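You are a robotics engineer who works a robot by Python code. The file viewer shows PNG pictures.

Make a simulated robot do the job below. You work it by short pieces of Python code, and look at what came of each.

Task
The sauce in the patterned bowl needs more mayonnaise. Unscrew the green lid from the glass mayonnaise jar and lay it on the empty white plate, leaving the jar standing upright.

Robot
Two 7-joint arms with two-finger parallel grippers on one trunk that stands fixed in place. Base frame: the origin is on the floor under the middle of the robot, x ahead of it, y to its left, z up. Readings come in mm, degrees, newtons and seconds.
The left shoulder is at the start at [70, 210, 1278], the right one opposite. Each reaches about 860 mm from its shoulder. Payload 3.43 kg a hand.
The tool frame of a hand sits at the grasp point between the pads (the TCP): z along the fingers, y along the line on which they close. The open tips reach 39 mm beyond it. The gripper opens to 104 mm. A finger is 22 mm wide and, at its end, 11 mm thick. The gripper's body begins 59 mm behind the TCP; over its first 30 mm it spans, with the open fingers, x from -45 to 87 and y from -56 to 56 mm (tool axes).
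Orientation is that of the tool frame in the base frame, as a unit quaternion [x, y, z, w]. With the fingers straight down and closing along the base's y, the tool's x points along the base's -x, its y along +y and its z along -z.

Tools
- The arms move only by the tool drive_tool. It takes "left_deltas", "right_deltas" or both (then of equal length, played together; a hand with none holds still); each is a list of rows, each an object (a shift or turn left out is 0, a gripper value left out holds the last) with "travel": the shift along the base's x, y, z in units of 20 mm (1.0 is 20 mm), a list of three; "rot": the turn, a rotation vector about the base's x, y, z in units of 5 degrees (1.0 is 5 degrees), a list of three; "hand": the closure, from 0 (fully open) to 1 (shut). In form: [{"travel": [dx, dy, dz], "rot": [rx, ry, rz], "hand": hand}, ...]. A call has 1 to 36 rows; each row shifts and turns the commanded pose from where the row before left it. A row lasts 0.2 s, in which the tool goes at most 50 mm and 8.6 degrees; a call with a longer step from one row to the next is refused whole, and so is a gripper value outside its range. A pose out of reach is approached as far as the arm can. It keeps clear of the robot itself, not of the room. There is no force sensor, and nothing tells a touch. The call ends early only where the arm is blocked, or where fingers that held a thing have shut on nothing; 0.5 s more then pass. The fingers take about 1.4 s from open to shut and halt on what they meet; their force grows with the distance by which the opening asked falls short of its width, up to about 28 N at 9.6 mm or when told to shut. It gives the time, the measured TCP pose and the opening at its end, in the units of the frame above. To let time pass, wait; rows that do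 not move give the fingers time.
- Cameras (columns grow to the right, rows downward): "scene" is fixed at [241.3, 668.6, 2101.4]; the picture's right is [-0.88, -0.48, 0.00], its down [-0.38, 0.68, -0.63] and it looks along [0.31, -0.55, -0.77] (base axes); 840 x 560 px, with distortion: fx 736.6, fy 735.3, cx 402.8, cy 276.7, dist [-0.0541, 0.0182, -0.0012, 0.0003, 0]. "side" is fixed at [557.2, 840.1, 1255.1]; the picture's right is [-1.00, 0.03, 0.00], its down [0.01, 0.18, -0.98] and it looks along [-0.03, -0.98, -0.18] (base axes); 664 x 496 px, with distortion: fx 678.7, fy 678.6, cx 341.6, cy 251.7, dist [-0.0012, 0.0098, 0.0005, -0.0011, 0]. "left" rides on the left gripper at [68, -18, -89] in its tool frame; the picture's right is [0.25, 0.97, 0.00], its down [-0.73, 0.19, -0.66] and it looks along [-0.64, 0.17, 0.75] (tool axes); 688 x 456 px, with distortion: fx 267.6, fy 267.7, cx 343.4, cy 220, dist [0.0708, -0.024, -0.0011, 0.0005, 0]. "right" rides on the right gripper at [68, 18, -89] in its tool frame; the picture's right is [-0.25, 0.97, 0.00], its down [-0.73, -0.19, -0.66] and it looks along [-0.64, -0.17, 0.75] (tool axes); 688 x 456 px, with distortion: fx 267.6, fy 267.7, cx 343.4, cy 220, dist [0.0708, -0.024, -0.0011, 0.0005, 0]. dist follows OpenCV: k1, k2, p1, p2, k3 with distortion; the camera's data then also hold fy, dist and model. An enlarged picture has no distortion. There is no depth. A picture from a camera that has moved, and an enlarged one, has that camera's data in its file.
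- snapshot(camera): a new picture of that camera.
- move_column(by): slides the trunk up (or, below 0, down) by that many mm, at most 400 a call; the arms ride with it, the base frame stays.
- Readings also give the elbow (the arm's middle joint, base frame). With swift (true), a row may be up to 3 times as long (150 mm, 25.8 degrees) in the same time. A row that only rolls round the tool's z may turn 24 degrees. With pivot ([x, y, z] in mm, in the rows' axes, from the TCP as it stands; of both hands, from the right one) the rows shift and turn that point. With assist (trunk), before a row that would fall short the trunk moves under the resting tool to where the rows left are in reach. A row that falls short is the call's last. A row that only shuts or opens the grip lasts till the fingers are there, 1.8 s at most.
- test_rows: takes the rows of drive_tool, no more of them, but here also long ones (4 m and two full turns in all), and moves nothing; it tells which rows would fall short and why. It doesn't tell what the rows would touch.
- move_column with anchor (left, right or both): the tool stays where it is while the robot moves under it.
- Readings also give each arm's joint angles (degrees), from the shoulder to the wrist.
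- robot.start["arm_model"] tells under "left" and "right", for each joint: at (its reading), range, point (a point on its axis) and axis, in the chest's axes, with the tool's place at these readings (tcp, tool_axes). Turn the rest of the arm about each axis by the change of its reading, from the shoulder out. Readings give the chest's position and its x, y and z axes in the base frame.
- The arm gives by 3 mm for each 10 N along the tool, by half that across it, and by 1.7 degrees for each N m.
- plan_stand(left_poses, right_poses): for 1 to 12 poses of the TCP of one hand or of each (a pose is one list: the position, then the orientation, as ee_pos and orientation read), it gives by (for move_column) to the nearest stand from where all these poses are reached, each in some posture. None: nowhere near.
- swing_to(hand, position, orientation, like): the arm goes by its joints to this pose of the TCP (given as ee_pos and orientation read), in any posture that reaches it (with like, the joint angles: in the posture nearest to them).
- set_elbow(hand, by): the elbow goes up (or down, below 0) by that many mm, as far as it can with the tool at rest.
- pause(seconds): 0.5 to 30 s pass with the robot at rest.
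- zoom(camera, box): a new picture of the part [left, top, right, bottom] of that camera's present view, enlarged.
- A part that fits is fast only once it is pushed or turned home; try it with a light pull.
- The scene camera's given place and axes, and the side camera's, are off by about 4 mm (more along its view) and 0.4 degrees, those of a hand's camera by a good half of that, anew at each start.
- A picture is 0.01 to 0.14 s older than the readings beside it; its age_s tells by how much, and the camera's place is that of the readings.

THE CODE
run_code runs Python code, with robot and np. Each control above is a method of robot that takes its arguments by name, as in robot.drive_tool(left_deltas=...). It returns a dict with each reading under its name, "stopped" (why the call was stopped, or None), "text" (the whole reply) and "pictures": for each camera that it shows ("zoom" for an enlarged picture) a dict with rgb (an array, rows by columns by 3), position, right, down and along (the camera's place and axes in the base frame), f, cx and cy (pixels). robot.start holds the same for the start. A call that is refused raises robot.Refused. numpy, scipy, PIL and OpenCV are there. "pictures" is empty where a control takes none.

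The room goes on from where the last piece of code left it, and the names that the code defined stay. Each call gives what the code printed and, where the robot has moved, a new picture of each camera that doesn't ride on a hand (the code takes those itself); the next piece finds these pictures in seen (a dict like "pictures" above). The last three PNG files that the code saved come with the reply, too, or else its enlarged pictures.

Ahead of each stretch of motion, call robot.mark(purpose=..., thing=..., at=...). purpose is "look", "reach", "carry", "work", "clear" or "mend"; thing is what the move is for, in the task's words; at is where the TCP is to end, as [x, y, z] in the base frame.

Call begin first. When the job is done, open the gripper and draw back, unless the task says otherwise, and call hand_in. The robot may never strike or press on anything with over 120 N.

Request:
begin()

```text
The code runs in /workdir/runs/start0.
t: 0.0
left_ee_pos: [404.4, 319.8, 1201.6]
left_orientation: [0.0, 1.0, -0.001, 0.0]
left_finger_gap: 103.8
left_joint angles: [-21.4, 137.3, 31.6, 121.4, -64.9, 36.4, 152.1]
left_elbow: [191.0, 434.7, 1520.4]
right_ee_pos: [433.1, -105.6, 1258.2]
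right_orientation: [0.0, 1.0, 0.0, -0.001]
right_finger_gap: 104.3
right_joint angles: [135.2, 22.0, -101.7, 107.2, -83.6, 41.4, 173.1]
right_elbow: [312.7, -314.4, 1513.6]
trunk travel left (down, up): [-773.0, 167.0]
chest position: [4.7, 0.3, 1277.3]
chest axes: [[1.0, -0.0002, -0.0033], [0.0002, 1.0, -0.0009], [0.0033, 0.0009, 1.0]]
at 0 s; pictures: scene, side
```

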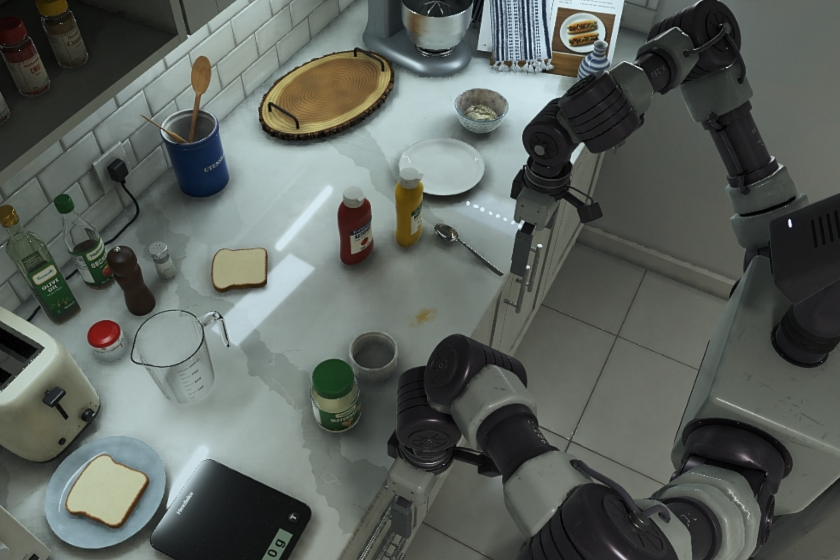

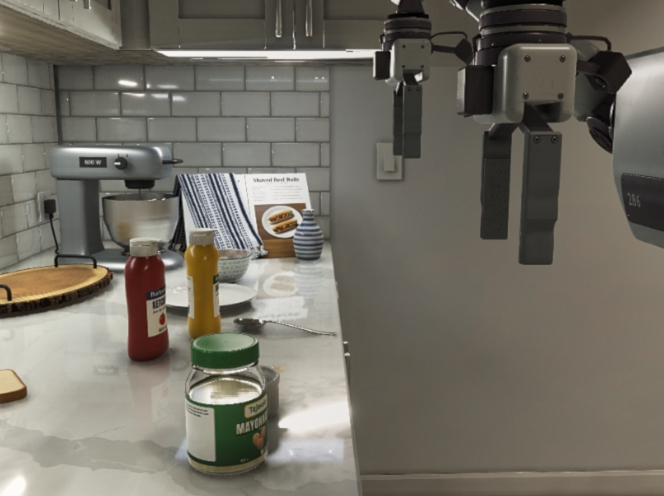

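```python
import json
s=robot.start
print(s.keys())
print(s['arm_model'])
for k,v in s['pictures'].items():
    print(k,{a:b for a,b in v.items() if a!='rgb'})
from PIL import Image
z1=robot.zoom(camera='scene',box=[280,310,420,450])
z2=robot.zoom(camera='side',box=[150,320,310,480])
for z in (z1,z2):
    print({a:b for a,b in z['pictures']['zoom'].items() if a!='rgb'}, z['pictures']['zoom']['rgb'].shape)
```

```text
dict_keys(['stopped', 'text', 't', 'left_ee_pos', 'left_orientation', 'left_finger_gap', 'left_joint angles', 'left_elbow', 'right_ee_pos', 'right_orientation', 'right_finger_gap', 'right_joint angles', 'right_elbow', 'trunk travel left (down, up)', 'chest position', 'chest axes', 'pictures', 'arm_model'])
{'left': {'at': [-21.4, 137.34, 31.61, 121.45, -64.9, 36.36, 152.07], 'range': [[-66.0, 170.0], [-23.0, 147.0], [-147.0, 147.0], [2.0, 144.0], [-84.0, 84.0], [-115.0, 115.0], [-172.0, 172.0]], 'point': [[65.8, 137.7, 0.6], [65.8, 208.4, 0.6], [94.1, 280.5, 73.7], [188.2, 437.2, 245.0], [354.3, 296.4, 187.5], [394.3, 317.4, 126.8], [394.6, 317.5, 71.8]], 'axis': [[0.0, -1.0, -0.0009], [0.9322, 0.0003, -0.3619], [-0.2661, -0.6771, -0.6861], [0.2798, 0.6269, -0.7271], [-0.7083, -0.3765, -0.5972], [-0.4682, 0.8836, -0.0018], [-0.0055, -0.0009, 1.0]], 'slides': [False, False, False, False, False, False, False], 'tcp': [395.4, 317.6, -72.7], 'tool_axes': [[-1.0, 0.0001, -0.0055], [0.0001, 1.0, 0.0009], [0.0055, 0.0009, -1.0]]}, 'right': {'at': [135.17, 22.02, -101.73, 107.16, -83.63, 41.42, 173.06], 'range': [[-66.0, 170.0], [-23.0, 147.0], [-147.0, 147.0], [2.0, 144.0], [-84.0, 84.0], [-115.0, 115.0], [-172.0, 172.0]], 'point': [[65.8, -140.0, 0.3], [65.8, -210.7, 0.3], [135.2, -250.7, 70.5], [309.3, -316.5, 238.0], [374.7, -101.1, 240.2], [424.7, -107.0, 183.6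], [425.0, -106.9, 128.6]], 'axis': [[0.0, -1.0, -0.0009], [0.7115, 0.0006, -0.7027], [0.6514, -0.3756, 0.6592], [-0.6431, 0.1878, 0.7424], [0.7412, -0.091, 0.6651], [0.1199, 0.9928, 0.0022], [0.005, 0.0016, -1.0]], 'slides': [False, False, False, False, False, False, False], 'tcp': [425.7, -106.7, -15.9], 'tool_axes': [[-1.0, -0.001, -0.005], [-0.001, 1.0, 0.0016], [0.005, 0.0016, -1.0]]}}
scene {'position': array([ 241.3,  668.6, 2101.4]), 'right': array([-0.875 , -0.4842,  0.    ]), 'down': array([-0.3751,  0.6778, -0.6324]), 'along': array([ 0.3062, -0.5533, -0.7747]), 'f': 736.6, 'cx': 402.8, 'cy': 276.7, 'fy': 735.3, 'dist': array([-0.0541,  0.0182, -0.0012,  0.0003,  0.    ]), 'model': 'radial', 'age_s': 0.04}
right {'position': array([ 365.2,  -86.4, 1348.4]), 'right': array([ 0.2525,  0.9676, -0.002 ]), 'down': array([ 0.7306, -0.1893,  0.6561]), 'along': array([ 0.6344, -0.1671, -0.7548]), 'f': 267.6, 'cx': 343.4, 'cy': 220.0, 'fy': 267.7, 'dist': array([ 0.0708, -0.024 , -0.0011,  0.0005,  0.    ]), 'model': 'radial', 'age_s': 0.025}
left {'position': array([ 336.6,  302.6, 1291.8]), 'right': array([-0.2541,  0.9672, -0.0015]), 'down': array([0.7291, 0.1926, 0.6568]), 'along': array([ 0.6355,  0.1658, -0.7541]), 'f': 267.6, 'cx': 343.4, 'cy': 220.0, 'fy': 267.7, 'dist': array([ 0.0708, -0.024 , -0.0011,  0.0005,  0.    ]), 'model': 'radial', 'age_s': 0.018}
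side {'position': array([ 557.2,  840.1, 1255.1]), 'right': array([-0.9994,  0.0348,  0.    ]), 'down': array([ 0.0061,  0.1765, -0.9843]), 'along': array([-0.0343, -0.9837, -0.1766]), 'f': 678.7, 'cx': 341.6, 'cy': 251.7, 'fy': 678.6, 'dist': array([-0.0012,  0.0098,  0.0005, -0.0011,  0.    ]), 'model': 'radial', 'age_s': 0.097}
{'position': array([ 241.3,  668.6, 2101.4]), 'right': array([-0.875 , -0.4842,  0.    ]), 'down': array([-0.3751,  0.6778, -0.6324]), 'along': array([ 0.3062, -0.5533, -0.7747]), 'f': 2944.7, 'cx': 632.2, 'cy': -133.6, 'age_s': 0.04} (564, 840, 3)
{'position': array([ 557.2,  840.1, 1255.1]), 'right': array([-0.9994,  0.0348,  0.    ]), 'down': array([ 0.0061,  0.1765, -0.9843]), 'along': array([-0.0343, -0.9837, -0.1766]), 'f': 2113.6, 'cx': 679.0, 'cy': -212.7, 'age_s': 0.097} (498, 664, 3)
at 0 s; pictures: 002_zoom.png, 003_zoom.png
```

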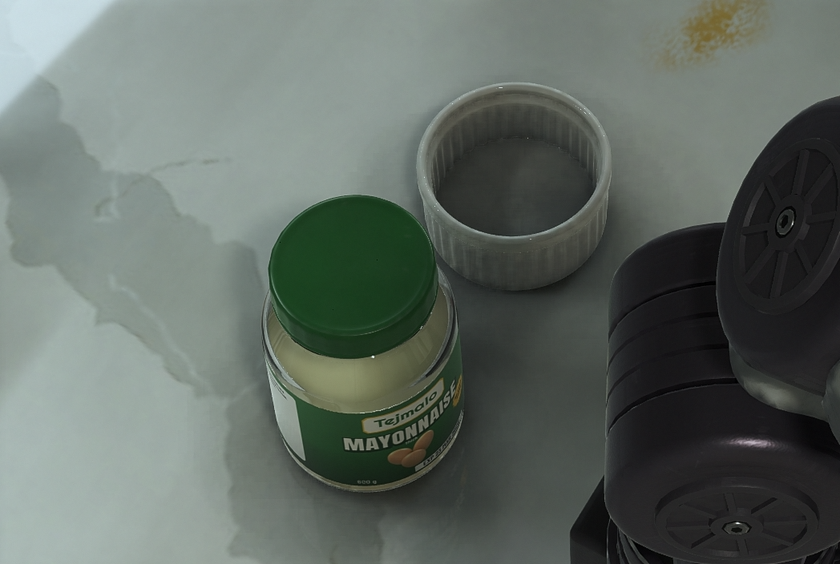

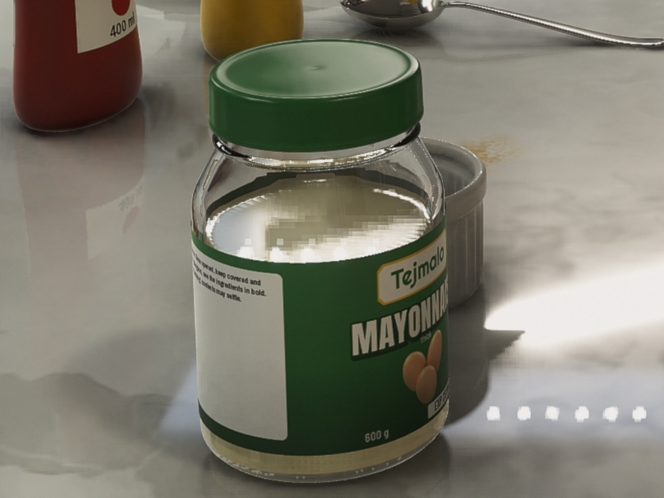

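```python
import cv2
Z1=z1['pictures']['zoom'];Z2=z2['pictures']['zoom']
def ray(c,u,v):
    if 'dist' in c:
        K=np.array([[c['f'],0,c['cx']],[0,c.get('fy',c['f']),c['cy']],[0,0,1]])
        x,y=cv2.undistortPointsIter(np.array([[[u,v]]],float),K,np.array(c['dist']),None,None,(3,100,1e-9))[0,0]
    else:
        x=(u-c['cx'])/c['f'];y=(v-c['cy'])/c['f']
    d=x*np.array(c['right'])+y*np.array(c['down'])+np.array(c['along'])
    return np.array(c['position']),d/np.linalg.norm(d)
def tri(*obs):
    A=np.zeros((3,3));b=np.zeros(3);rs=[]
    for c,u,v in obs:
        p,d=ray(c,u,v);M=np.eye(3)-np.outer(d,d);A+=M;b+=M@p;rs.append((p,M))
    X=np.linalg.solve(A,b)
    return X,[round(float(np.linalg.norm(M@(X-p))),1) for p,M in rs]
def onz(c,u,v,z):
    p,d=ray(c,u,v);return p+d*(z-p[2])/d[2]
def proj(c,P):
    P=np.atleast_2d(P)-np.array(c['position'])
    X=np.stack([P@np.array(c['right']),P@np.array(c['down']),P@np.array(c['along'])],1)
    K=np.array([[c['f'],0,c['cx']],[0,c.get('fy',c['f']),c['cy']],[0,0,1]])
    return cv2.projectPoints(X,np.zeros(3),np.zeros(3),K,np.array(c.get('dist',np.zeros(5)),float))[0][:,0]
print(tri((Z1,353,265),(Z2,315,68)))
Image.fromarray(s['pictures']['left']['rgb']).resize((1376,912)).save('l.png')
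Image.fromarray(s['pictures']['right']['rgb']).resize((1376,912)).save('r.png')
```

```text
(array([ 657.38911174,  155.12688578, 1037.9599125 ]), [2.0, 2.0])
at 0 s; pictures: l.png, r.png
```

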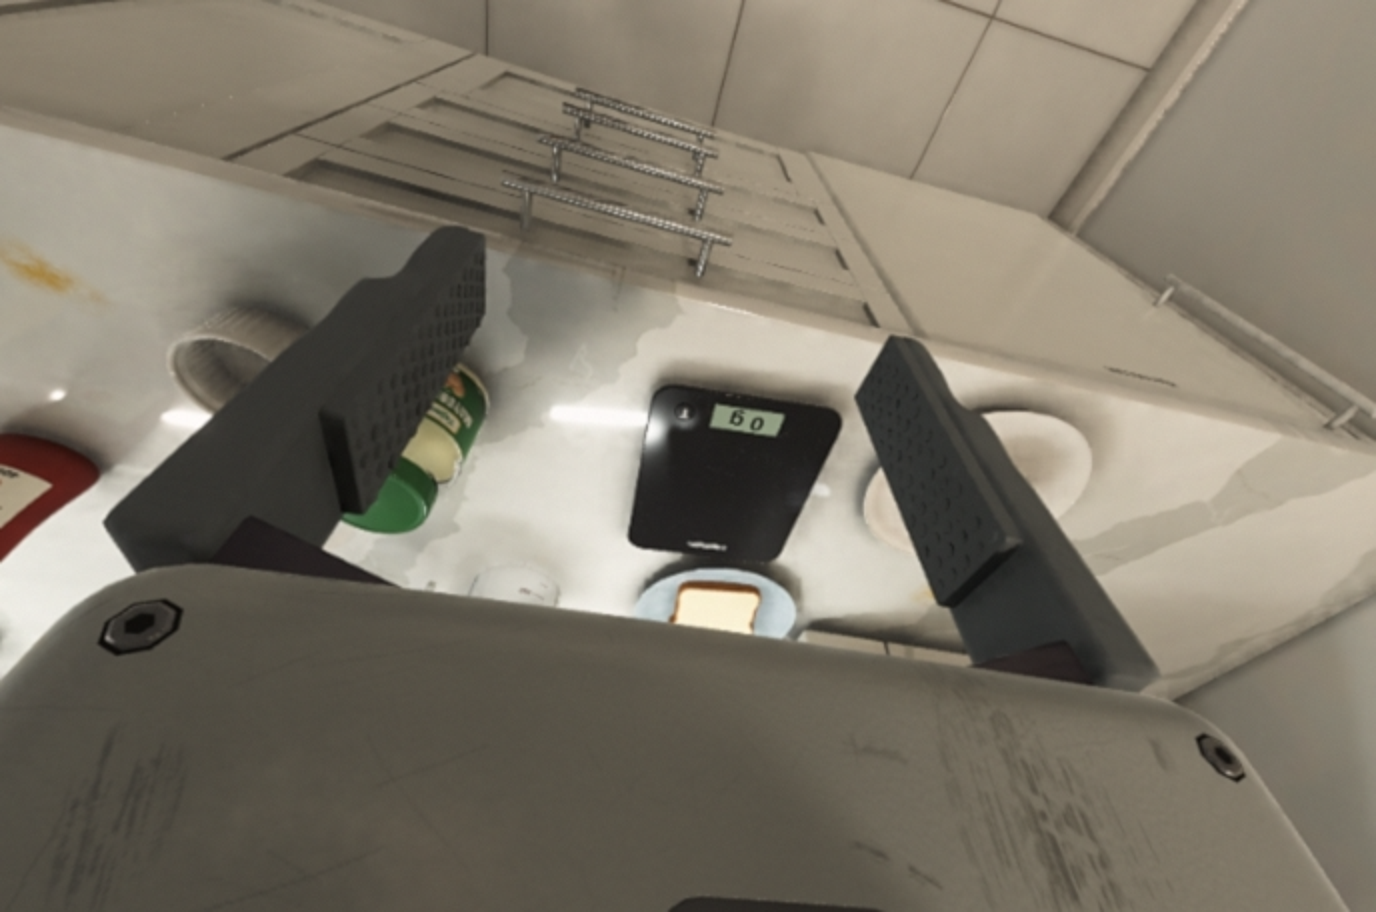

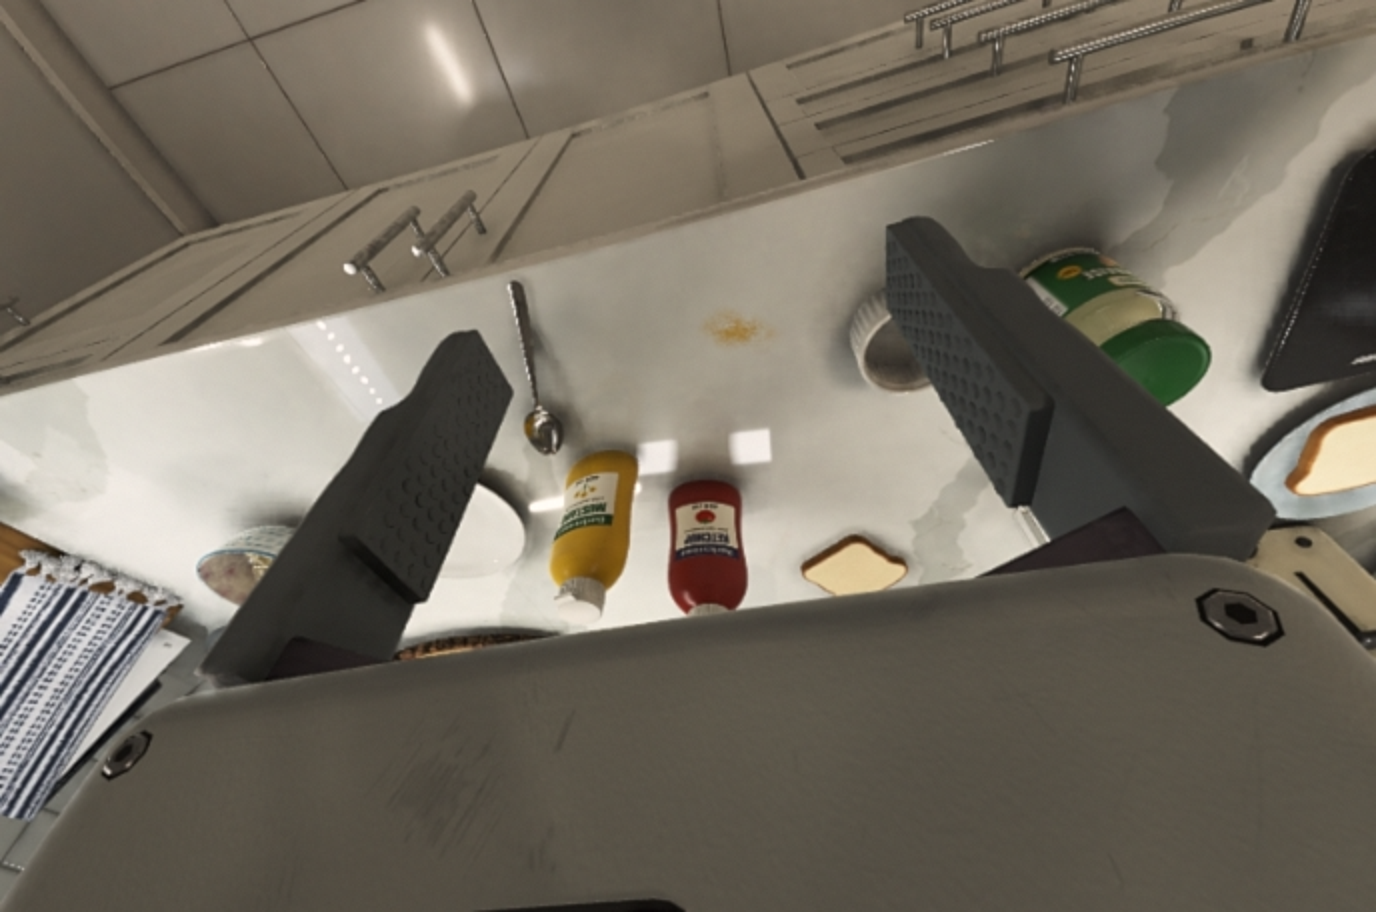

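```python
z3=robot.zoom(camera='left',box=[410,180,570,300])
z4=robot.zoom(camera='scene',box=[370,70,530,260])
z5=robot.zoom(camera='side',box=[110,220,350,380])
```

```text
at 0 s; pictures: 004_zoom.png, 005_zoom.png, 006_zoom.png
```

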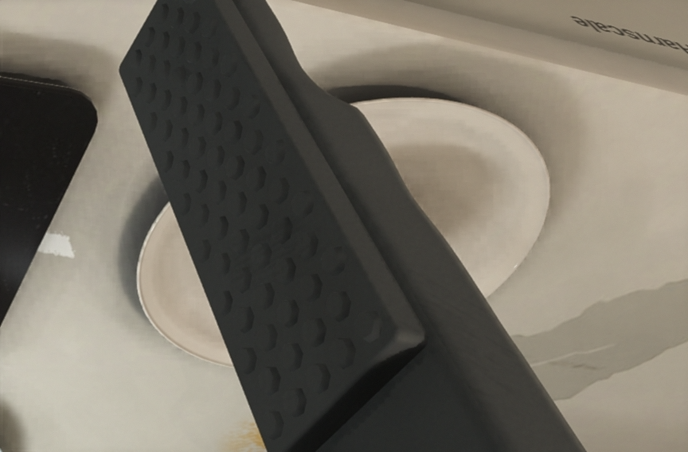

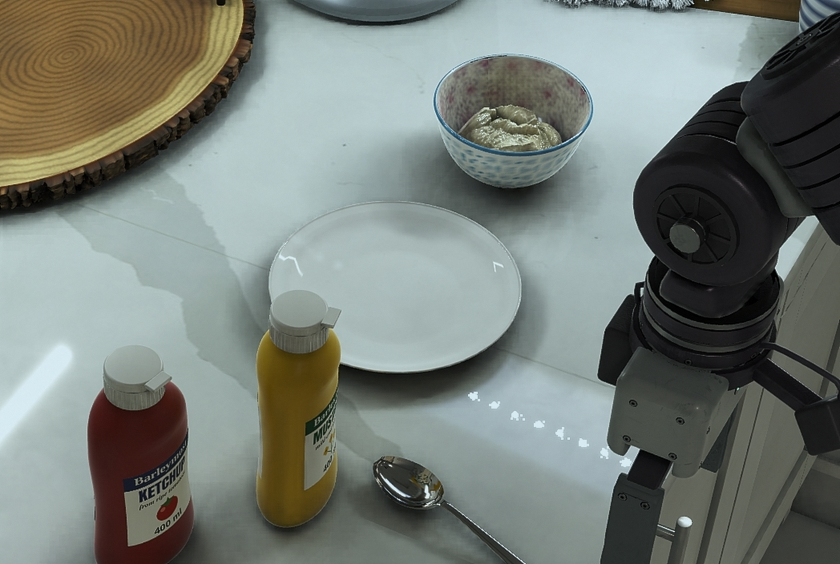

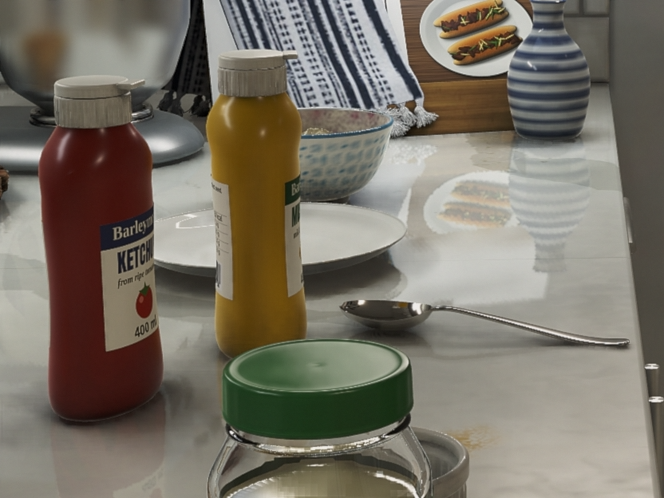

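```python
Z4=z4['pictures']['zoom'];Z5=z5['pictures']['zoom']
S=s['pictures']['scene'];D=s['pictures']['side'];L0=s['pictures']['left'];R0=s['pictures']['right']
print('mustard top',tri((Z4,298,311),(Z5,251,55),(R0,290,302)))
print('ketchup top',tri((Z4,132,368),(Z5,92,82)))
print('spoon end',tri((S,501,274),(Z5,626,343),(R0,257,142)))
print('stain',tri((Z1,715,27),(Z2,485,150),(R0,367,164.5),(L0,20,136)))
print('stain',tri((Z1,715,27),(R0,367,164.5)))
print('stain',tri((Z1,715,27),(Z2,485,150)))
from scipy.optimize import least_squares
def circfit(obs,x0):
    def res(p):
        r=[]
        for c,pts in obs:
            t=np.linspace(0,2*np.pi,1500)
            uv=proj(c,np.stack([p[0]+p[3]*np.cos(t),p[1]+p[3]*np.sin(t),p[2]+0*t],1))
            dist=np.linalg.norm(p[:3]-c['position'])
            for q in pts:
                r.append(cv2.pointPolygonTest(uv.astype(np.float32).reshape(-1,1,2),(float(q[0]),float(q[1])),True)*dist/c['f'])
        return np.array(r)
    o=least_squares(res,x0,diff_step=1e-4)
    return o.x.round(1),o.fun.round(1)
print('plate',circfit([(Z4,[(395,201),(521,290),(395,373),(269,282),(480,224),(310,222),(480,352)]),(Z5,[(406,228),(330,203),(330,261),(180,211),(180,267),(390,243)])],[730,-370,930,95]))
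print('lid',circfit([(Z1,[(354,195),(270,268),(436,262),(300,213),(412,215)]),(Z2,[(315,39),(209,75),(421,66),(250,48),(380,44)])],[657,155,1038,36]))
print('ramekin',circfit([(Z1,[(513,82),(417,160),(611,165),(450,100),(580,104)]),(Z2,[(486,175),(440,140),(470,151)])],[620,60,950,45]))
```

```text
mustard top (array([ 753.62167177, -287.55504266, 1088.66723235]), [5.4, 2.4, 6.6])
ketchup top (array([ 824.69186905, -188.02204841, 1091.67917575]), [2.4, 2.4])
spoon end (array([ 529.189869  , -284.27739308,  910.35023547]), [6.5, 2.3, 4.3])
stain (array([ 619.27679196, -106.18916158,  911.81628478]), [6.2, 4.4, 5.5, 6.2])
stain (array([ 621.25949348, -109.59765002,  907.87441117]), [5.4, 5.4])
stain (array([ 619.42871523, -107.24827623,  914.65406341]), [4.6, 4.6])
plate (array([ 425.6,  750.4,  953.9, 1292.9]), array([-39.5,  -4.4,  51.7,  12.1, -34.9, -22.3,  32.5,  -6.2,  -0.9,
       -11.4,  -0.5, -10.6,  -8.8]))
lid (array([ 657.8,  155.9, 1036.3,   36. ]), array([-1.5, -0. ,  2.1, -1.9,  0.4, -0.3,  3.1, -1.7,  0. , -0.3]))
ramekin (array([655.1,  33.8, 955. ,  47. ]), array([-0.8,  1.6,  2.2, -1.6,  0.5, -2.2,  0.3, -0.2]))
at 0 s; pictures: none, as the robot has not moved
```

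```python
def circz(c,pts,z):
    P=np.array([onz(c,u,v,z)[:2] for u,v in pts])
    A=np.c_[2*P,np.ones(len(P))];b=(P**2).sum(1)
    x=np.linalg.lstsq(A,b,rcond=None)[0];r=np.sqrt(x[2]+x[0]**2+x[1]**2)
    return x[:2].round(1),round(r,1),(np.linalg.norm(P-x[:2],axis=1)-r).round(1)
pp=[(395,201),(521,290),(395,373),(269,282),(480,224),(310,222),(480,352)]
for z in (915,925,935):
    print(z,circz(Z4,pp,z), circz(Z5,[(406,228),(330,203),(330,261),(180,211),(180,267),(390,243)],z))
for z in (1030,1036,1042):
    print('lid',z,circz(Z1,[(354,195),(270,268),(436,262),(300,213),(412,215),(353,334)],z),circz(Z2,[(315,39),(209,75),(421,66),(250,48),(380,44),(315,102)],z))
for z in (905,910,915):
    print('base',z,onz(Z1,365,492,z),onz(Z2,325,483,z))
# jar sides
for v,(a,b) in {110:(209,423),230:(192,446),420:(199,449)}.items():
    out=[]
    for u in (a,b):
        p,d=ray(Z2,u,v);t=(155-p[1])/d[1];out.append(p+t*d)
    print(v,np.round(out,1))
for n,uv in dict(scale1=(208,459),scale2=(311,511),scale3=(150,541),cup=(185,385),edge1=(505,285),edge2=(350,545),edge3=(600,110)).items():
    print(n,onz(S,*uv,925 if 'scale' in n else 910).round())
print('dish',onz(L0,490,240,930))
print('scale',[onz(L0,u/2,v/2,928).round() for u,v in [(655,388),(840,410),(775,560),(630,545)]])
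```

```text
915 (array([ 795. , -523.4]), np.float64(101.6), array([-0. , -0.7,  0.6,  0. ,  0.9, -0.4, -0.3])) (array([ 796.6, -558.7]), np.float64(107.8), array([ 1.3, -0.3, -0.3, -0.1,  0.4, -1. ]))
925 (array([ 790.3, -513.3]), np.float64(100.7), array([-0. , -0.7,  0.6,  0. ,  0.9, -0.4, -0.3])) (array([ 789.6, -517.6]), np.float64(104.6), array([ 1.2, -0.3, -0.3, -0.1,  0.4, -1. ]))
935 (array([ 785.6, -503.3]), np.float64(99.9), array([-0. , -0.7,  0.6,  0. ,  0.8, -0.4, -0.3])) (array([ 782.5, -476.5]), np.float64(101.5), array([ 1.2, -0.2, -0.3, -0.1,  0.4, -0.9]))
lid 1030 (array([663.3, 150.5]), np.float64(34.6), array([-0.2,  0.2,  0.7,  0.2, -0.5, -0.4])) (array([658.8, 133.7]), np.float64(35.9), array([ 0.1, -0.3,  0.8,  0.7, -1.1, -0.2]))
lid 1036 (array([660.9, 153.4]), np.float64(34.4), array([-0.2,  0.2,  0.7,  0.2, -0.5, -0.4])) (array([656.1, 152.5]), np.float64(34.9), array([ 0.1, -0.3,  0.8,  0.7, -1.1, -0.2]))
lid 1042 (array([658.6, 156.3]), np.float64(34.2), array([-0.2,  0.2,  0.7,  0.2, -0.5, -0.4])) (array([653.4, 171.3]), np.float64(34.0), array([ 0.1, -0.3,  0.7,  0.7, -1. , -0.2]))
base 905 [643.90271858 187.74400609 905.        ] [651.68209327 188.67462129 905.        ]
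base 910 [642.22015957 189.75360152 910.        ] [650.33273461 197.97804001 910.        ]
base 915 [640.53760057 191.76319695 915.        ] [648.98337595 207.28145873 915.        ]
110 [[ 691.4  155.  1022.9]
 [ 619.7  155.  1022.1]]
230 [[698.7 155.  980.4]
 [612.8 155.  979.2]]
420 [[699.1 155.  911.2]
 [613.1 155.  909.7]]
scale1 [803. 347. 925.]
scale2 [597. 338. 925.]
scale3 [796. 508. 925.]
cup [942. 245. 910.]
edge1 [ 516. -265.  910.]
edge2 [515. 351. 910.]
edge3 [ 536. -915.  910.]
dish [619.58122472 660.92316502 930.        ]
scale [array([595., 343., 928.]), array([577., 500., 928.]), array([789., 522., 928.]), array([805., 361., 928.])]
at 0 s; pictures: none, as the robot has not moved
```

```python
from scipy.spatial.transform import Rotation as Rot
AM=s['arm_model']
def toolR(yaw,pitch,roll=0):
    # pitch: degrees below horizontal of tool z; yaw: heading; tool x is up when horizontal (roll=0)
    z=np.array([np.cos(np.radians(pitch)),0,-np.sin(np.radians(pitch))])
    x=np.array([np.sin(np.radians(pitch)),0,np.cos(np.radians(pitch))])
    R=np.c_[x,np.cross(z,x),z]
    return Rot.from_euler('z',yaw,degrees=True)*Rot.from_matrix(R)*Rot.from_euler('z',roll,degrees=True)
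def fk(h,q,chest=np.array([4.7,.3,1277.3]),CA=np.array(s['chest axes']).T,pts=False):
    m=AM[h];R=np.eye(3);t=np.zeros(3);P=[]
    for i in range(7):
        a=np.array(m['axis'][i]);a/=np.linalg.norm(a);p=np.array(m['point'][i])
        P.append(R@p+t)
        Ri=Rot.from_rotvec(a*np.radians(q[i]-m['at'][i])).as_matrix()
        t=t+R@(p-Ri@p);R=R@Ri
    tcp=R@np.array(m['tcp'])+t;Rt=R@np.array(m['tool_axes']).T
    if pts: return np.array([CA@p+chest for p in P+[tcp]])
    return CA@tcp+chest,CA@Rt
print(fk('left',s['left_joint angles']),fk('right',s['right_joint angles']))
for q4 in (2,10,20,30,60):
    q=list(s['right_joint angles']);q[3]=q4;P=fk('right',q,pts=True);print(q4,np.linalg.norm(P[5]-P[1]))
def ps(h,p,R):
    try:
        r=robot.plan_stand(**{h+'_poses':[list(map(float,p))+list(map(float,R.as_quat()))]});return r['text']
    except robot.Refused as e: return str(e)
print('R top jar',ps('right',[658,154,1050],toolR(0,90,180)))
print('L top jar',ps('left',[658,154,1050],toolR(0,90,180)))
for pt in (90,70,60,50,45,40,35,30):
    for roll in (0,180):
        print('R plate',pt,roll,ps('right',[785,-512,945],toolR(-23,pt,roll)))
```

```text
(array([ 400.00105913,  317.8227446 , 1203.04597043]), array([[-1.00001781, -0.00122993,  0.00201183],
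       [-0.00124022,  0.99999939, -0.00117123],
       [-0.0020103 , -0.00117359, -1.00001867]])) (array([ 430.21810495, -106.23033497, 1260.25131777]), array([[-1.00001365e+00, -1.55393785e-03,  2.68139492e-03],
       [-1.56304252e-03,  1.00000075e+00,  6.96614548e-04],
       [-2.68069904e-03,  6.98097268e-04, -1.00001579e+00]]))
2 592.3589402485154
10 594.5175987785457
20 593.3823949766484
30 587.9989923865794
60 547.0367697625339
R top jar by: None
L top jar by: 0.0
R plate 90 0 by: None
R plate 90 180 by: None
R plate 70 0 by: None
R plate 70 180 by: None
R plate 60 0 by: None
R plate 60 180 by: None
R plate 50 0 by: None
R plate 50 180 by: None
R plate 45 0 by: None
R plate 45 180 by: None
R plate 40 0 by: -200.0
R plate 40 180 by: -200.0
R plate 35 0 by: -200.0
R plate 35 180 by: -200.0
R plate 30 0 by: -200.0
R plate 30 180 by: -200.0
at 0 s; pictures: scene, side
```

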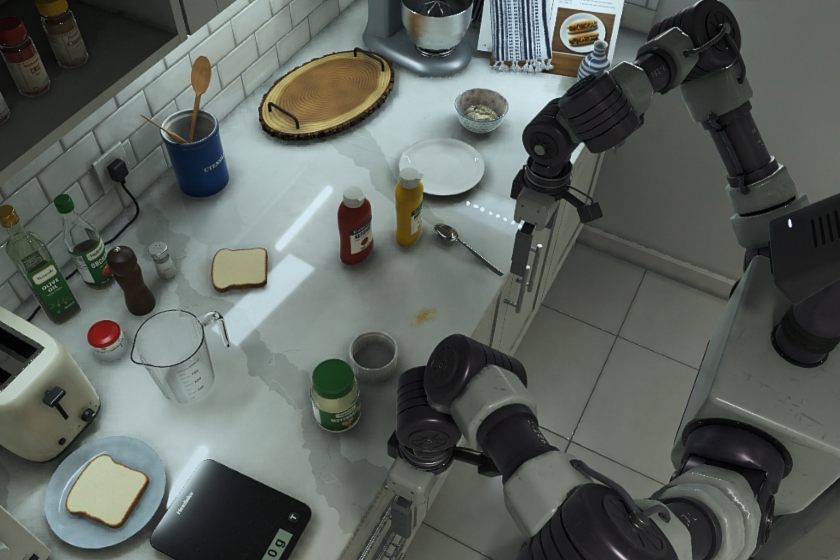

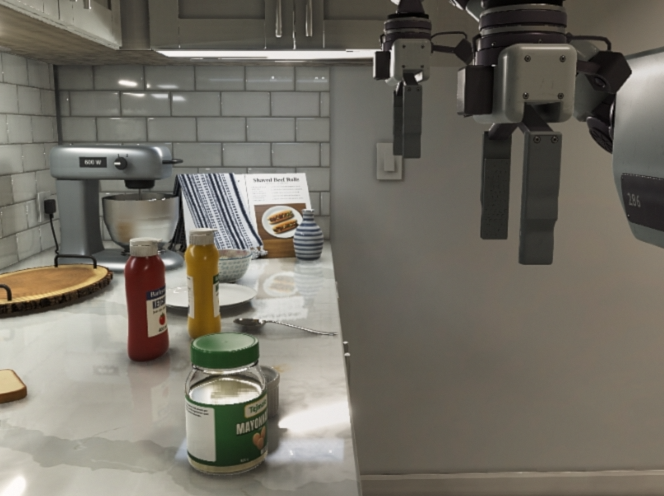

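```python
def pose(p,R): return list(map(float,p))+list(map(float,R.as_quat()))
J=np.array([658,154.])
Lp=[pose([658,154,1053],toolR(a,90,180)) for a in (0,90,180,270)]+[pose([658,154,1130],toolR(0,90,180))]
def rhold(yaw,pt,off=20,z=968):
    R=toolR(yaw,pt);return np.r_[J,z]-off*R.as_matrix()[:,2],R
for pt in (40,45,50):
    Rp=[pose(*rhold(15,5)),pose(*rhold(15,5,120)),pose([640,145,1056],toolR(25,pt)),pose([770,-506,952],toolR(-23,pt)),pose([770,-506,1000],toolR(-23,pt))]
    print(pt,robot.plan_stand(left_poses=Lp,right_poses=Rp)['text'], robot.plan_stand(right_poses=Rp)['text'],robot.plan_stand(right_poses=Rp[:3])['text'])
z6=robot.zoom(camera='side',box=[400,0,664,280])
z7=robot.zoom(camera='side',box=[340,0,500,170])
Z6=z6['pictures']['zoom']
im=Z6['rgb'].copy()
tcp=np.array(s['left_ee_pos'])
for x in range(-60,121,20):
    for z in range(-160,41,20):
        u,v=proj(Z6,tcp+[-x,0,-z])[0];cv2.circle(im,(int(u),int(v)),2,(255,0,0) if x==0 or z==0 else (255,255,0),-1)
Image.fromarray(im).resize((1328,996)).save('g.png')
Image.fromarray(z7['pictures']['zoom']['rgb']).save('g2.png')
```

```text
40 by: None by: -100.0 by: -100.0
45 by: None by: -200.0 by: -100.0
50 by: None by: None by: -100.0
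at 0 s; pictures: scene, side, g.png, g2.png
```

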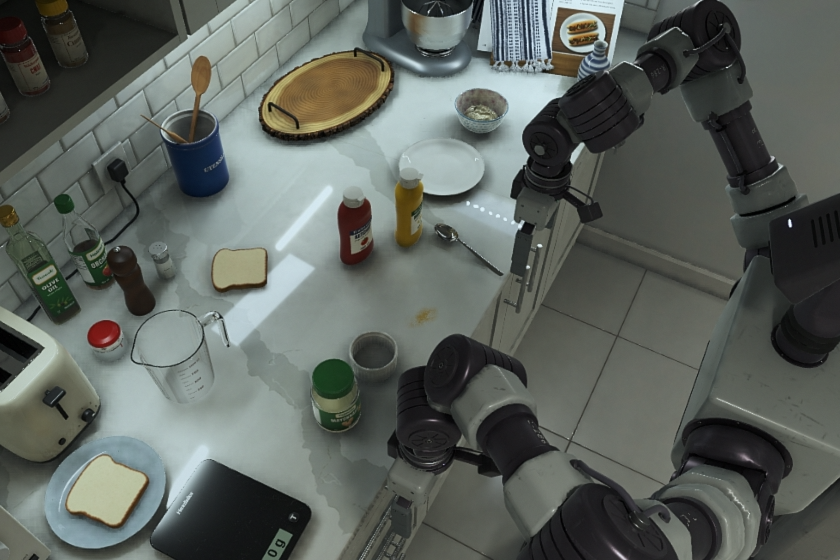

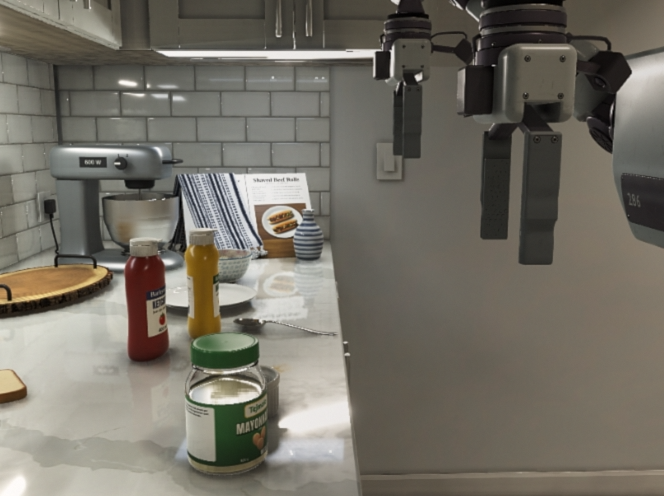

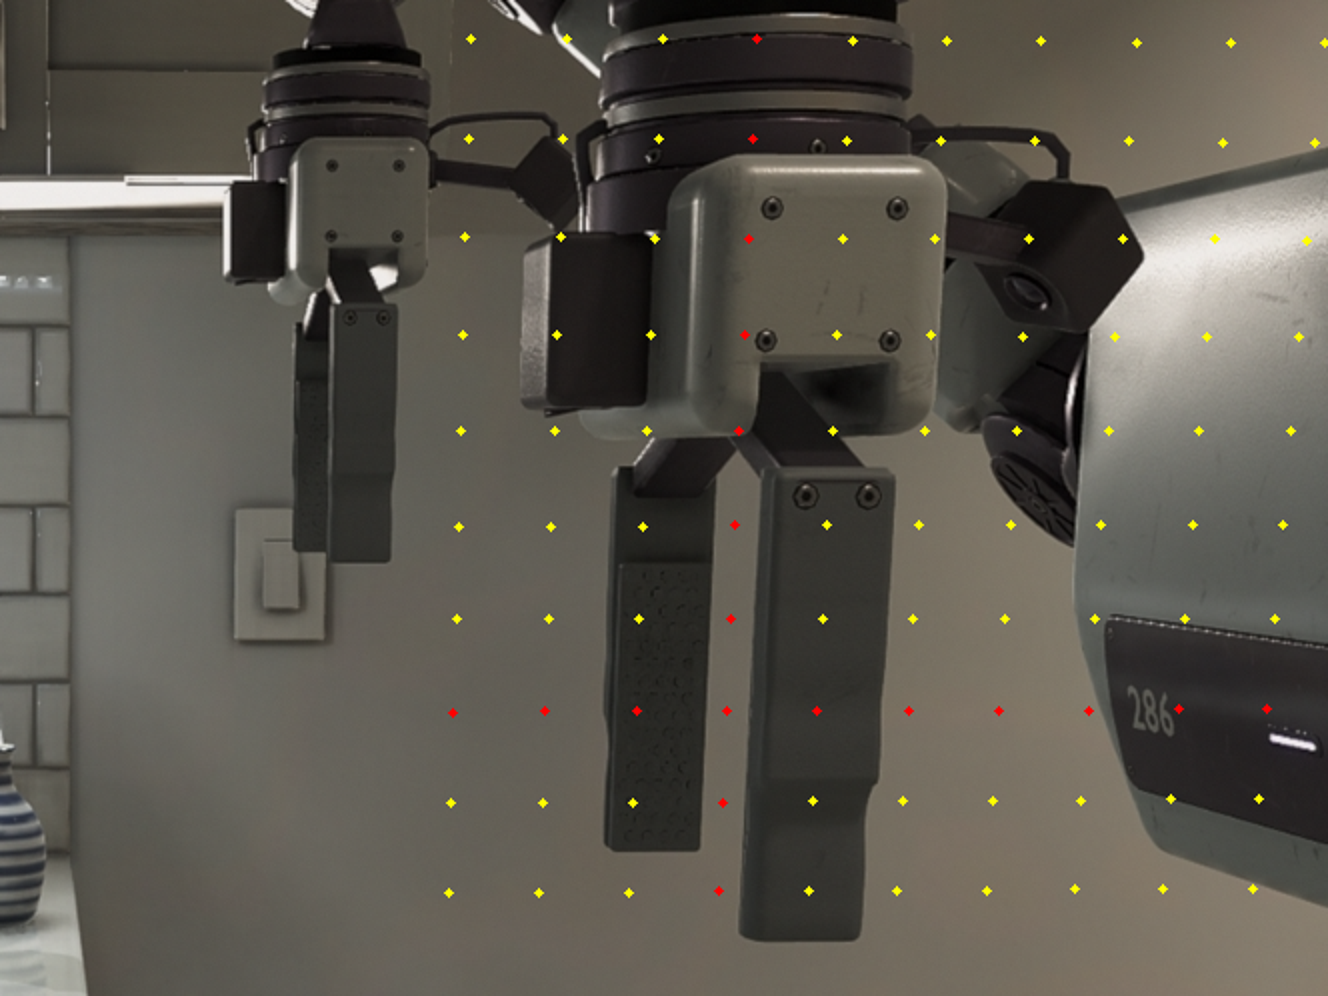

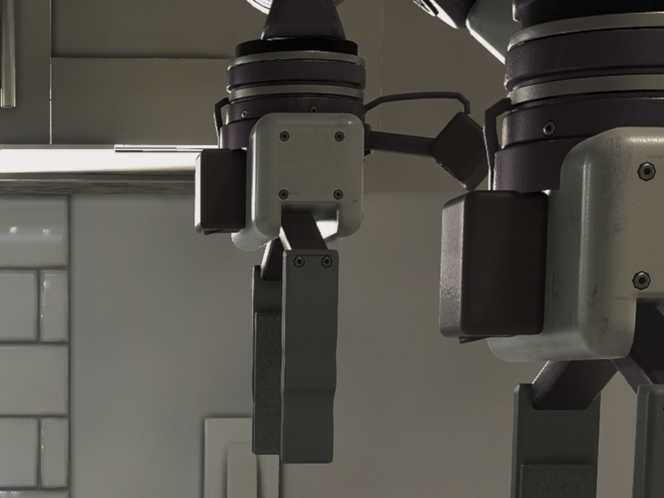

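```python
rng=np.random.default_rng(0)
def ik(h,p,R,dz=0,q0=None,n=25,margin=2):
    lo=np.array(AM[h]['range'])[:,0]+margin;hi=np.array(AM[h]['range'])[:,1]-margin
    ch=np.array([4.7+3.5,.3,1277.3+dz]);Rm=R.as_matrix();out=[]
    for k in range(n if q0 is None else 1):
        qs=rng.uniform(lo,hi) if q0 is None else np.clip(q0,lo+.01,hi-.01)
        def res(q):
            t,Rt=fk(h,q,ch)
            return np.r_[t-p,300*Rot.from_matrix(Rt@Rm.T).as_rotvec(),0.005*(q-qs)]
        o=least_squares(res,qs,bounds=(lo,hi),max_nfev=60)
        out.append((np.linalg.norm(o.fun[:6]),o.x))
    out.sort(key=lambda a:a[0]);return out
np.set_printoptions(suppress=True,linewidth=160)
import time
t0=time.time()
for dz in (0,-60,-120):
    print('dz',dz)
    for nm,h,p,R in [('Ltop','left',[658,154,1053],toolR(0,90,180)),('Ltop+','left',[658,154,1110],toolR(0,90,180)),('Rhold','right',*rhold(20,10,15))]:
        o=ik(h,np.array(p,float),R,dz,n=8)
        print(nm)
        for e,q in o[:4]:
            print('   ',round(e,1),q.round(),fk(h,q,np.array([8,0,1277+dz]),pts=True)[3].round())
print(time.time()-t0)
```

```text
dz 0
Ltop
    0.0 [ 109.    3. -143.   53.  -56.   45.  145.] [ 418.  210. 1372.]
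    0.0 [ 109.  -13.  145.   52.   58.   44. -132.] [ 412.  142. 1369.]
    84.9 [ 86. -17. 145.   4. -82. 113. 112.] [ 417.  123. 1231.]
    121.2 [-64. 145.  57.  93. -56.  17. 150.] [ 356.  391. 1396.]
Ltop+
    0.0 [ 111.  -11.  141.   43.   73.   47. -119.] [ 411.  158. 1382.]
    6.7 [  89.  -11.  -23.    4.   82. -113.  -70.] [ 420.  127. 1298.]
    6.8 [  89.    1.   23.    4.  -82. -113.   80.] [ 429.  225. 1298.]
    71.9 [  91.    6. -145.    4.   82.  113. -101.] [ 429.  227. 1259.]
Rhold
    0.0 [  33.   -7.  -62.   73.   33.  -29. -161.] [ 276. -144.  991.]
    0.0 [  51.   -0.  -93.   72.   40.  -43. -131.] [ 347. -178. 1051.]
    0.1 [  85.  -12. -141.   75.    8.  -66.  -49.] [ 414. -121. 1221.]
    116.9 [ 46. -21.  38.   4. -36.  18. 119.] [ 335. -101. 1061.]
dz -60
Ltop
    0.0 [ 113.  -11.  145.   47.   67.   50. -125.] [ 407.  156. 1334.]
    0.0 [ 110.    1. -135.   40.  -76.   47.  127.] [ 415.  191. 1318.]
    0.0 [ 113.    1. -140.   46.  -68.   50.  135.] [ 411.  198. 1333.]
    6.9 [  89.  -11.  -23.    4.   82. -113.  -70.] [ 420.  127. 1239.]
Ltop+
    18.9 [  95.  -11.  -21.    4.   69. -113.  -58.] [ 417.  131. 1273.]
    19.0 [  94.    0.   21.    4.  -69. -113.   68.] [ 426.  221. 1273.]
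    66.1 [  96.    5. -145.    4.   82.  113. -100.] [ 430.  224. 1227.]
    114.8 [-64. 145.  75.  87. -76.  19. 144.] [ 354.  388. 1345.]
Rhold
    0.0 [ 22. -21. -33.  83.  22. -30. 168.] [217. -68. 924.]
    0.0 [ 23. -19. -36.  83.  23. -30. 170.] [223. -76. 923.]
    0.0 [  88.   -5. -129.   84.    8.  -67.  -60.] [ 424. -156. 1184.]
    0.0 [  80.   -1. -121.   83.   23.  -65.  -84.] [ 420. -180. 1138.]
dz -120
Ltop
    3.8 [ 116.   -3. -145.   37.  -77.   59.  124.] [ 404.  173. 1288.]
    3.8 [ 116.   -3. -145.   37.  -77.   59.  124.] [ 404.  173. 1288.]
    3.8 [ 116.   -3. -145.   37.  -77.   59.  124.] [ 404.  173. 1288.]
    19.4 [  95.  -11.  -20.    4.   68. -113.  -57.] [ 417.  131. 1215.]
Ltop+
    18.9 [ 122.   -2. -145.   39.  -80.   61.  123.] [ 388.  176. 1322.]
    26.2 [ 101.  -10.  -16.    4.   50. -113.  -41.] [ 411.  140. 1251.]
    79.8 [101. -17. 145.   8. -82. 113. 109.] [ 417.  122. 1200.]
    123.9 [-62. 145.  81.  85. -82.  19. 142.] [ 349.  388. 1295.]
Rhold
    0.0 [ 26. -21. -37.  89.  28. -39. 166.] [240. -67. 877.]
    0.0 [ 26. -21. -37.  89.  28. -39. 166.] [240. -67. 877.]
    0.0 [  93.   -2. -120.   90.   -5.  -68.  -56.] [ 428. -174. 1160.]
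    0.0 [ 108.  -18. -139.   88.  -32.  -61.   -4.] [ 395.  -80. 1239.]
5.190935850143433
at 0 s; pictures: none, as the robot has not moved
```

```python
def row(dp=(0,0,0),rv=(0,0,0),hand=None):
    r={'travel':[float(a)/20 for a in dp],'rot':[float(a)/5 for a in rv]}
    if hand is not None:r['hand']=float(hand)
    return r
def rows_from(poses,hands=None):
    out=[]
    for i in range(1,len(poses)):
        (p0,Ra),(p1,Rb)=poses[i-1],poses[i]
        out.append(row(np.array(p1)-np.array(p0),(Rb*Ra.inv()).as_rotvec(degrees=True),None if hands is None else hands[i-1]))
    return out
def cur(r,h): return np.array(r[h+'_ee_pos'],float),Rot.from_quat(r[h+'_orientation'])
def test(**k):
    try: return robot.test_rows(**k)['text']
    except robot.Refused as e: return 'REF '+str(e)
pl,Rl=cur(s,'left');pr,Rr=cur(s,'right')
print(test(left_deltas=rows_from([(pl,Rl),([658,154,1110],toolR(-90,90,180)),([658,154,1053],toolR(-90,90,180))])))
print()
ph,Rh=rhold(20,10,15);pp_,_=rhold(20,10,130)
for mid in (toolR(10,50,90),toolR(10,50,-90)):
    print(test(right_deltas=rows_from([(pr,Rr),((pr+pp_)/2,mid),(pp_,Rh),(ph,Rh)])))
    print()
def best(h,p,R,dz,q0,free7=False):
    rg=np.array(AM[h]['range']);lo=rg[:,0];hi=rg[:,1]
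    ch=np.array([8.2,.3,1277.3+dz]);Rm=R.as_matrix()
    def res(q):
        t,Rt=fk(h,q,ch)
        e=np.cross(Rt[:,2],Rm[:,2]) if free7 else Rot.from_matrix(Rt@Rm.T).as_rotvec()
        return np.r_[t-p,300*e,2*np.exp(-(q-lo)/15),2*np.exp(-(hi-q)/15)]
    o=least_squares(res,np.clip(q0,lo+.1,hi-.1),bounds=(lo,hi))
    return round(np.linalg.norm(o.fun[:6]),1),o.x.round(),fk(h,o.x,ch,pts=True)[3].round()
for dz in (100,50,0,-50):
    for z in (1053,1100,1130):
        print(dz,z,best('left',np.array([658,154,z]),toolR(0,90,180),dz,[109,3,-143,53,-56,45,0],True),best('left',np.array([658,154,z]),toolR(0,90,180),dz,[109,-13,143,53,56,45,0],True))
    for q0 in ([51,0,-93,72,40,-43,-131],[85,-12,-141,75,8,-66,-49]):
        print('   R',best('right',ph,Rh,dz,q0))
```

```text
left hand would fall short: row 1, 2 (row 1: joint 2, 5 at its end (1 is at the shoulder); short by 159.0 mm and 45.0 degrees; another posture of the arm reaches the last pose; with assist the robot looks for a place from which the rows are in reach)

right hand would fall short: row 2, 3 (row 2: the arm would meet the robot's body; short by 100.0 mm and 57.0 degrees; another posture of the arm reaches the last pose; with assist the robot looks for a place from which the rows are in reach)

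right hand would fall short: row 1, 2, 3 (row 1: joint 5, 7 at its end (1 is at the shoulder); short by 179.0 mm and 88.0 degrees; another posture of the arm reaches the last pose; with assist the robot looks for a place from which the rows are in reach)

100 1053 (np.float64(0.0), array([  93.,    3., -129.,   39.,  -66.,   32.,  -92.]), array([ 431.,  205., 1379.])) (np.float64(0.0), array([ 93., -14., 128.,  38.,  67.,  31., -96.]), array([ 425.,  148., 1376.]))
100 1100 (np.float64(0.0), array([  99.,    4., -131.,   44.,  -67.,   35.,  -91.]), array([ 428.,  211., 1417.])) (np.float64(0.0), array([ 99., -15., 131.,  43.,  68.,  34., -96.]), array([ 422.,  141., 1414.]))
100 1130 (np.float64(0.0), array([ 103.,    4., -132.,   46.,  -68.,   37.,  -92.]), array([ 425.,  211., 1438.])) (np.float64(0.0), array([103., -14., 133.,  44.,  70.,  36., -94.]), array([ 419.,  142., 1435.]))
   R (np.float64(0.0), array([  45.,   -8., -101.,   47.,   41.,  -30., -117.]), array([ 317., -134., 1128.]))
   R (np.float64(0.0), array([  45.,   -8., -101.,   47.,   41.,  -30., -117.]), array([ 317., -134., 1128.]))
50 1053 (np.float64(0.0), array([ 100.,    4., -131.,   44.,  -67.,   35.,  -91.]), array([ 428.,  211., 1369.])) (np.float64(0.0), array([100., -15., 131.,  43.,  68.,  34., -96.]), array([ 422.,  141., 1366.]))
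50 1100 (np.float64(0.0), array([ 105.,    4., -133.,   46.,  -69.,   40.,  -93.]), array([ 423.,  210., 1401.])) (np.float64(0.0), array([105., -14., 134.,  45.,  71.,  38., -92.]), array([ 417.,  144., 1398.]))
50 1130 (np.float64(0.0), array([ 108.,    3., -135.,   46.,  -70.,   43.,  -96.]), array([ 418.,  205., 1420.])) (np.float64(0.0), array([108., -13., 136.,  44.,  72.,  42., -84.]), array([ 414.,  150., 1416.]))
   R (np.float64(0.0), array([  49.,   -3., -100.,   61.,   41.,  -39., -123.]), array([ 339., -162., 1094.]))
   R (np.float64(0.0), array([  49.,   -3., -100.,   61.,   41.,  -39., -123.]), array([ 339., -162., 1094.]))
0 1053 (np.float64(0.0), array([ 106.,    4., -133.,   46.,  -69.,   40.,  -94.]), array([ 422.,  210., 1353.])) (np.float64(0.0), array([105., -14., 134.,  45.,  71.,  39., -92.]), array([ 417.,  144., 1350.]))
0 1100 (np.float64(0.1), array([ 110.,    2., -137.,   45.,  -71.,   46.,  -98.]), array([ 415.,  200., 1381.])) (np.float64(0.0), array([110., -12., 138.,  43.,  74.,  45., -66.]), array([ 413.,  156., 1376.]))
0 1130 (np.float64(0.1), array([ 113.,    0., -141.,   43.,  -72.,   52., -103.]), array([ 410.,  190., 1395.])) (np.float64(0.1), array([112., -10., 143.,  40.,  75.,  51., -49.]), array([ 410.,  168., 1389.]))
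   R (np.float64(0.0), array([  55.,   -0., -100.,   72.,   40.,  -47., -124.]), array([ 362., -180., 1070.]))
   R (np.float64(0.0), array([  55.,   -0., -100.,   72.,   40.,  -47., -124.]), array([ 362., -180., 1070.]))
-50 1053 (np.float64(0.1), array([ 111.,    2., -137.,   45.,  -71.,   47.,  -98.]), array([ 415.,  199., 1332.])) (np.float64(0.0), array([110., -12., 139.,  42.,  74.,  46., -63.]), array([ 412.,  157., 1327.]))
-50 1100 (np.float64(0.2), array([ 115.,   -1., -144.,   41.,  -72.,   57., -107.]), array([ 406.,  182., 1354.])) (np.float64(0.5), array([114.,  -8., 147.,  37.,  76.,  56., -44.]), array([ 409.,  178., 1346.]))
-50 1130 (np.float64(3.9), array([ 117.,   -3., -147.,   38.,  -75.,   61., -126.]), array([ 401.,  174., 1365.])) (np.float64(7.3), array([116.,  -7., 147.,  36.,  81.,  57., -40.]), array([ 404.,  181., 1359.]))
   R (np.float64(0.0), array([  61.,    2., -100.,   80.,   38.,  -55., -122.]), array([ 383., -192., 1051.]))
   R (np.float64(0.0), array([  61.,    2., -100.,   80.,   38.,  -55., -122.]), array([ 383., -192., 1051.]))
at 0 s; pictures: scene, side
```

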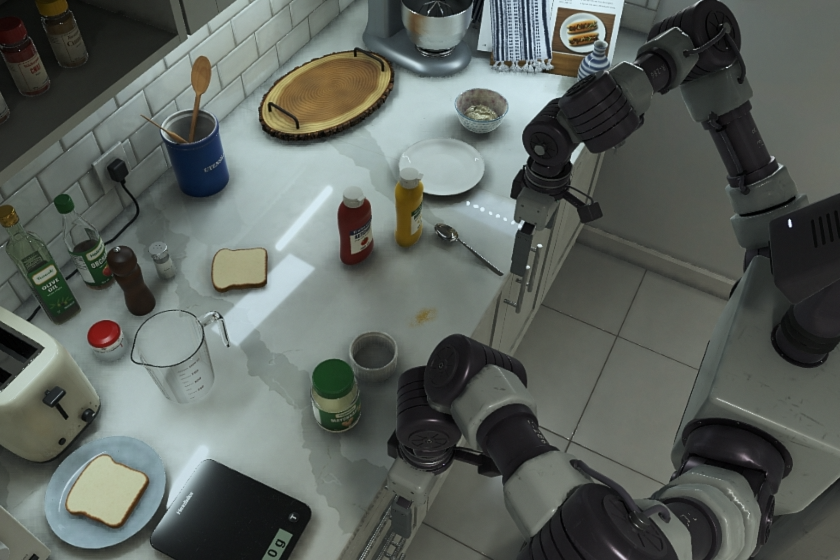

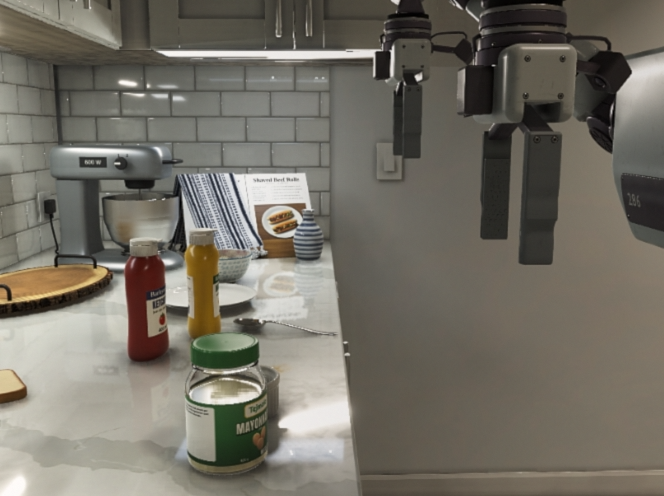

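```python
for yaw in (20,25,30,35,40):
    for pt in (10,15,20):
        a=[ps('right',*rhold(yaw,pt,off)) for off in (18,70,110)]
        ph,Rh=rhold(yaw,pt,18);pp_,_=rhold(yaw,pt,110)
        print(yaw,pt,a,test(right_deltas=rows_from([(pr,Rr),((pr+pp_)/2+[50,-50,0],toolR(yaw/2,55,90)),(pp_,Rh),(ph,Rh)]))[:170])
print([ps('left',[658,154,z],toolR(0,90,180)) for z in (1053,1100,1130,1160)])
```

```text
20 10 ['by: -100.0', 'by: 0.0', 'by: 0.0'] right hand would fall short: row 3 (row 3: joint 2, 3 at its end (1 is at the shoulder); short by 59.0 mm and 0.0 degrees; another posture of the arm reaches the last pos
20 15 ['by: -100.0', 'by: 0.0', 'by: 0.0'] right hand would fall short: row 3 (row 3: joint 2, 3 at its end (1 is at the shoulder); short by 47.0 mm and 0.0 degrees; another posture of the arm reaches the last pos
20 20 ['by: -100.0', 'by: 0.0', 'by: 0.0'] every row is in reach
25 10 ['by: -100.0', 'by: 0.0', 'by: 0.0'] right hand would fall short: row 2, 3 (row 2: joint 2, 3 at its end (1 is at the shoulder); short by 9.0 mm and 4.0 degrees; another posture of the arm reaches the last p
25 15 ['by: -100.0', 'by: 0.0', 'by: 0.0'] every row is in reach
25 20 ['by: -100.0', 'by: 0.0', 'by: 0.0'] every row is in reach
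30 10 ['by: -100.0', 'by: 0.0', 'by: 0.0'] right hand would fall short: row 2, 3 (row 2: joint 3 at its end (1 is at the shoulder); short by 30.0 mm and 16.0 degrees; another posture of the arm reaches the last po
30 15 ['by: -100.0', 'by: 0.0', 'by: 0.0'] every row is in reach
30 20 ['by: -100.0', 'by: 0.0', 'by: 0.0'] every row is in reach
35 10 ['by: -100.0', 'by: 0.0', 'by: 0.0'] every row is in reach
35 15 ['by: -100.0', 'by: 0.0', 'by: 0.0'] every row is in reach
35 20 ['by: -100.0', 'by: 0.0', 'by: 0.0'] every row is in reach
40 10 ['by: -100.0', 'by: 0.0', 'by: 0.0'] every row is in reach
40 15 ['by: -100.0', 'by: 0.0', 'by: 0.0'] every row is in reach
40 20 ['by: -100.0', 'by: 0.0', 'by: 0.0'] every row is in reach
['by: 0.0', 'by: 0.0', 'by: 0.0', 'by: 100.0']
at 0 s; pictures: scene, side
```

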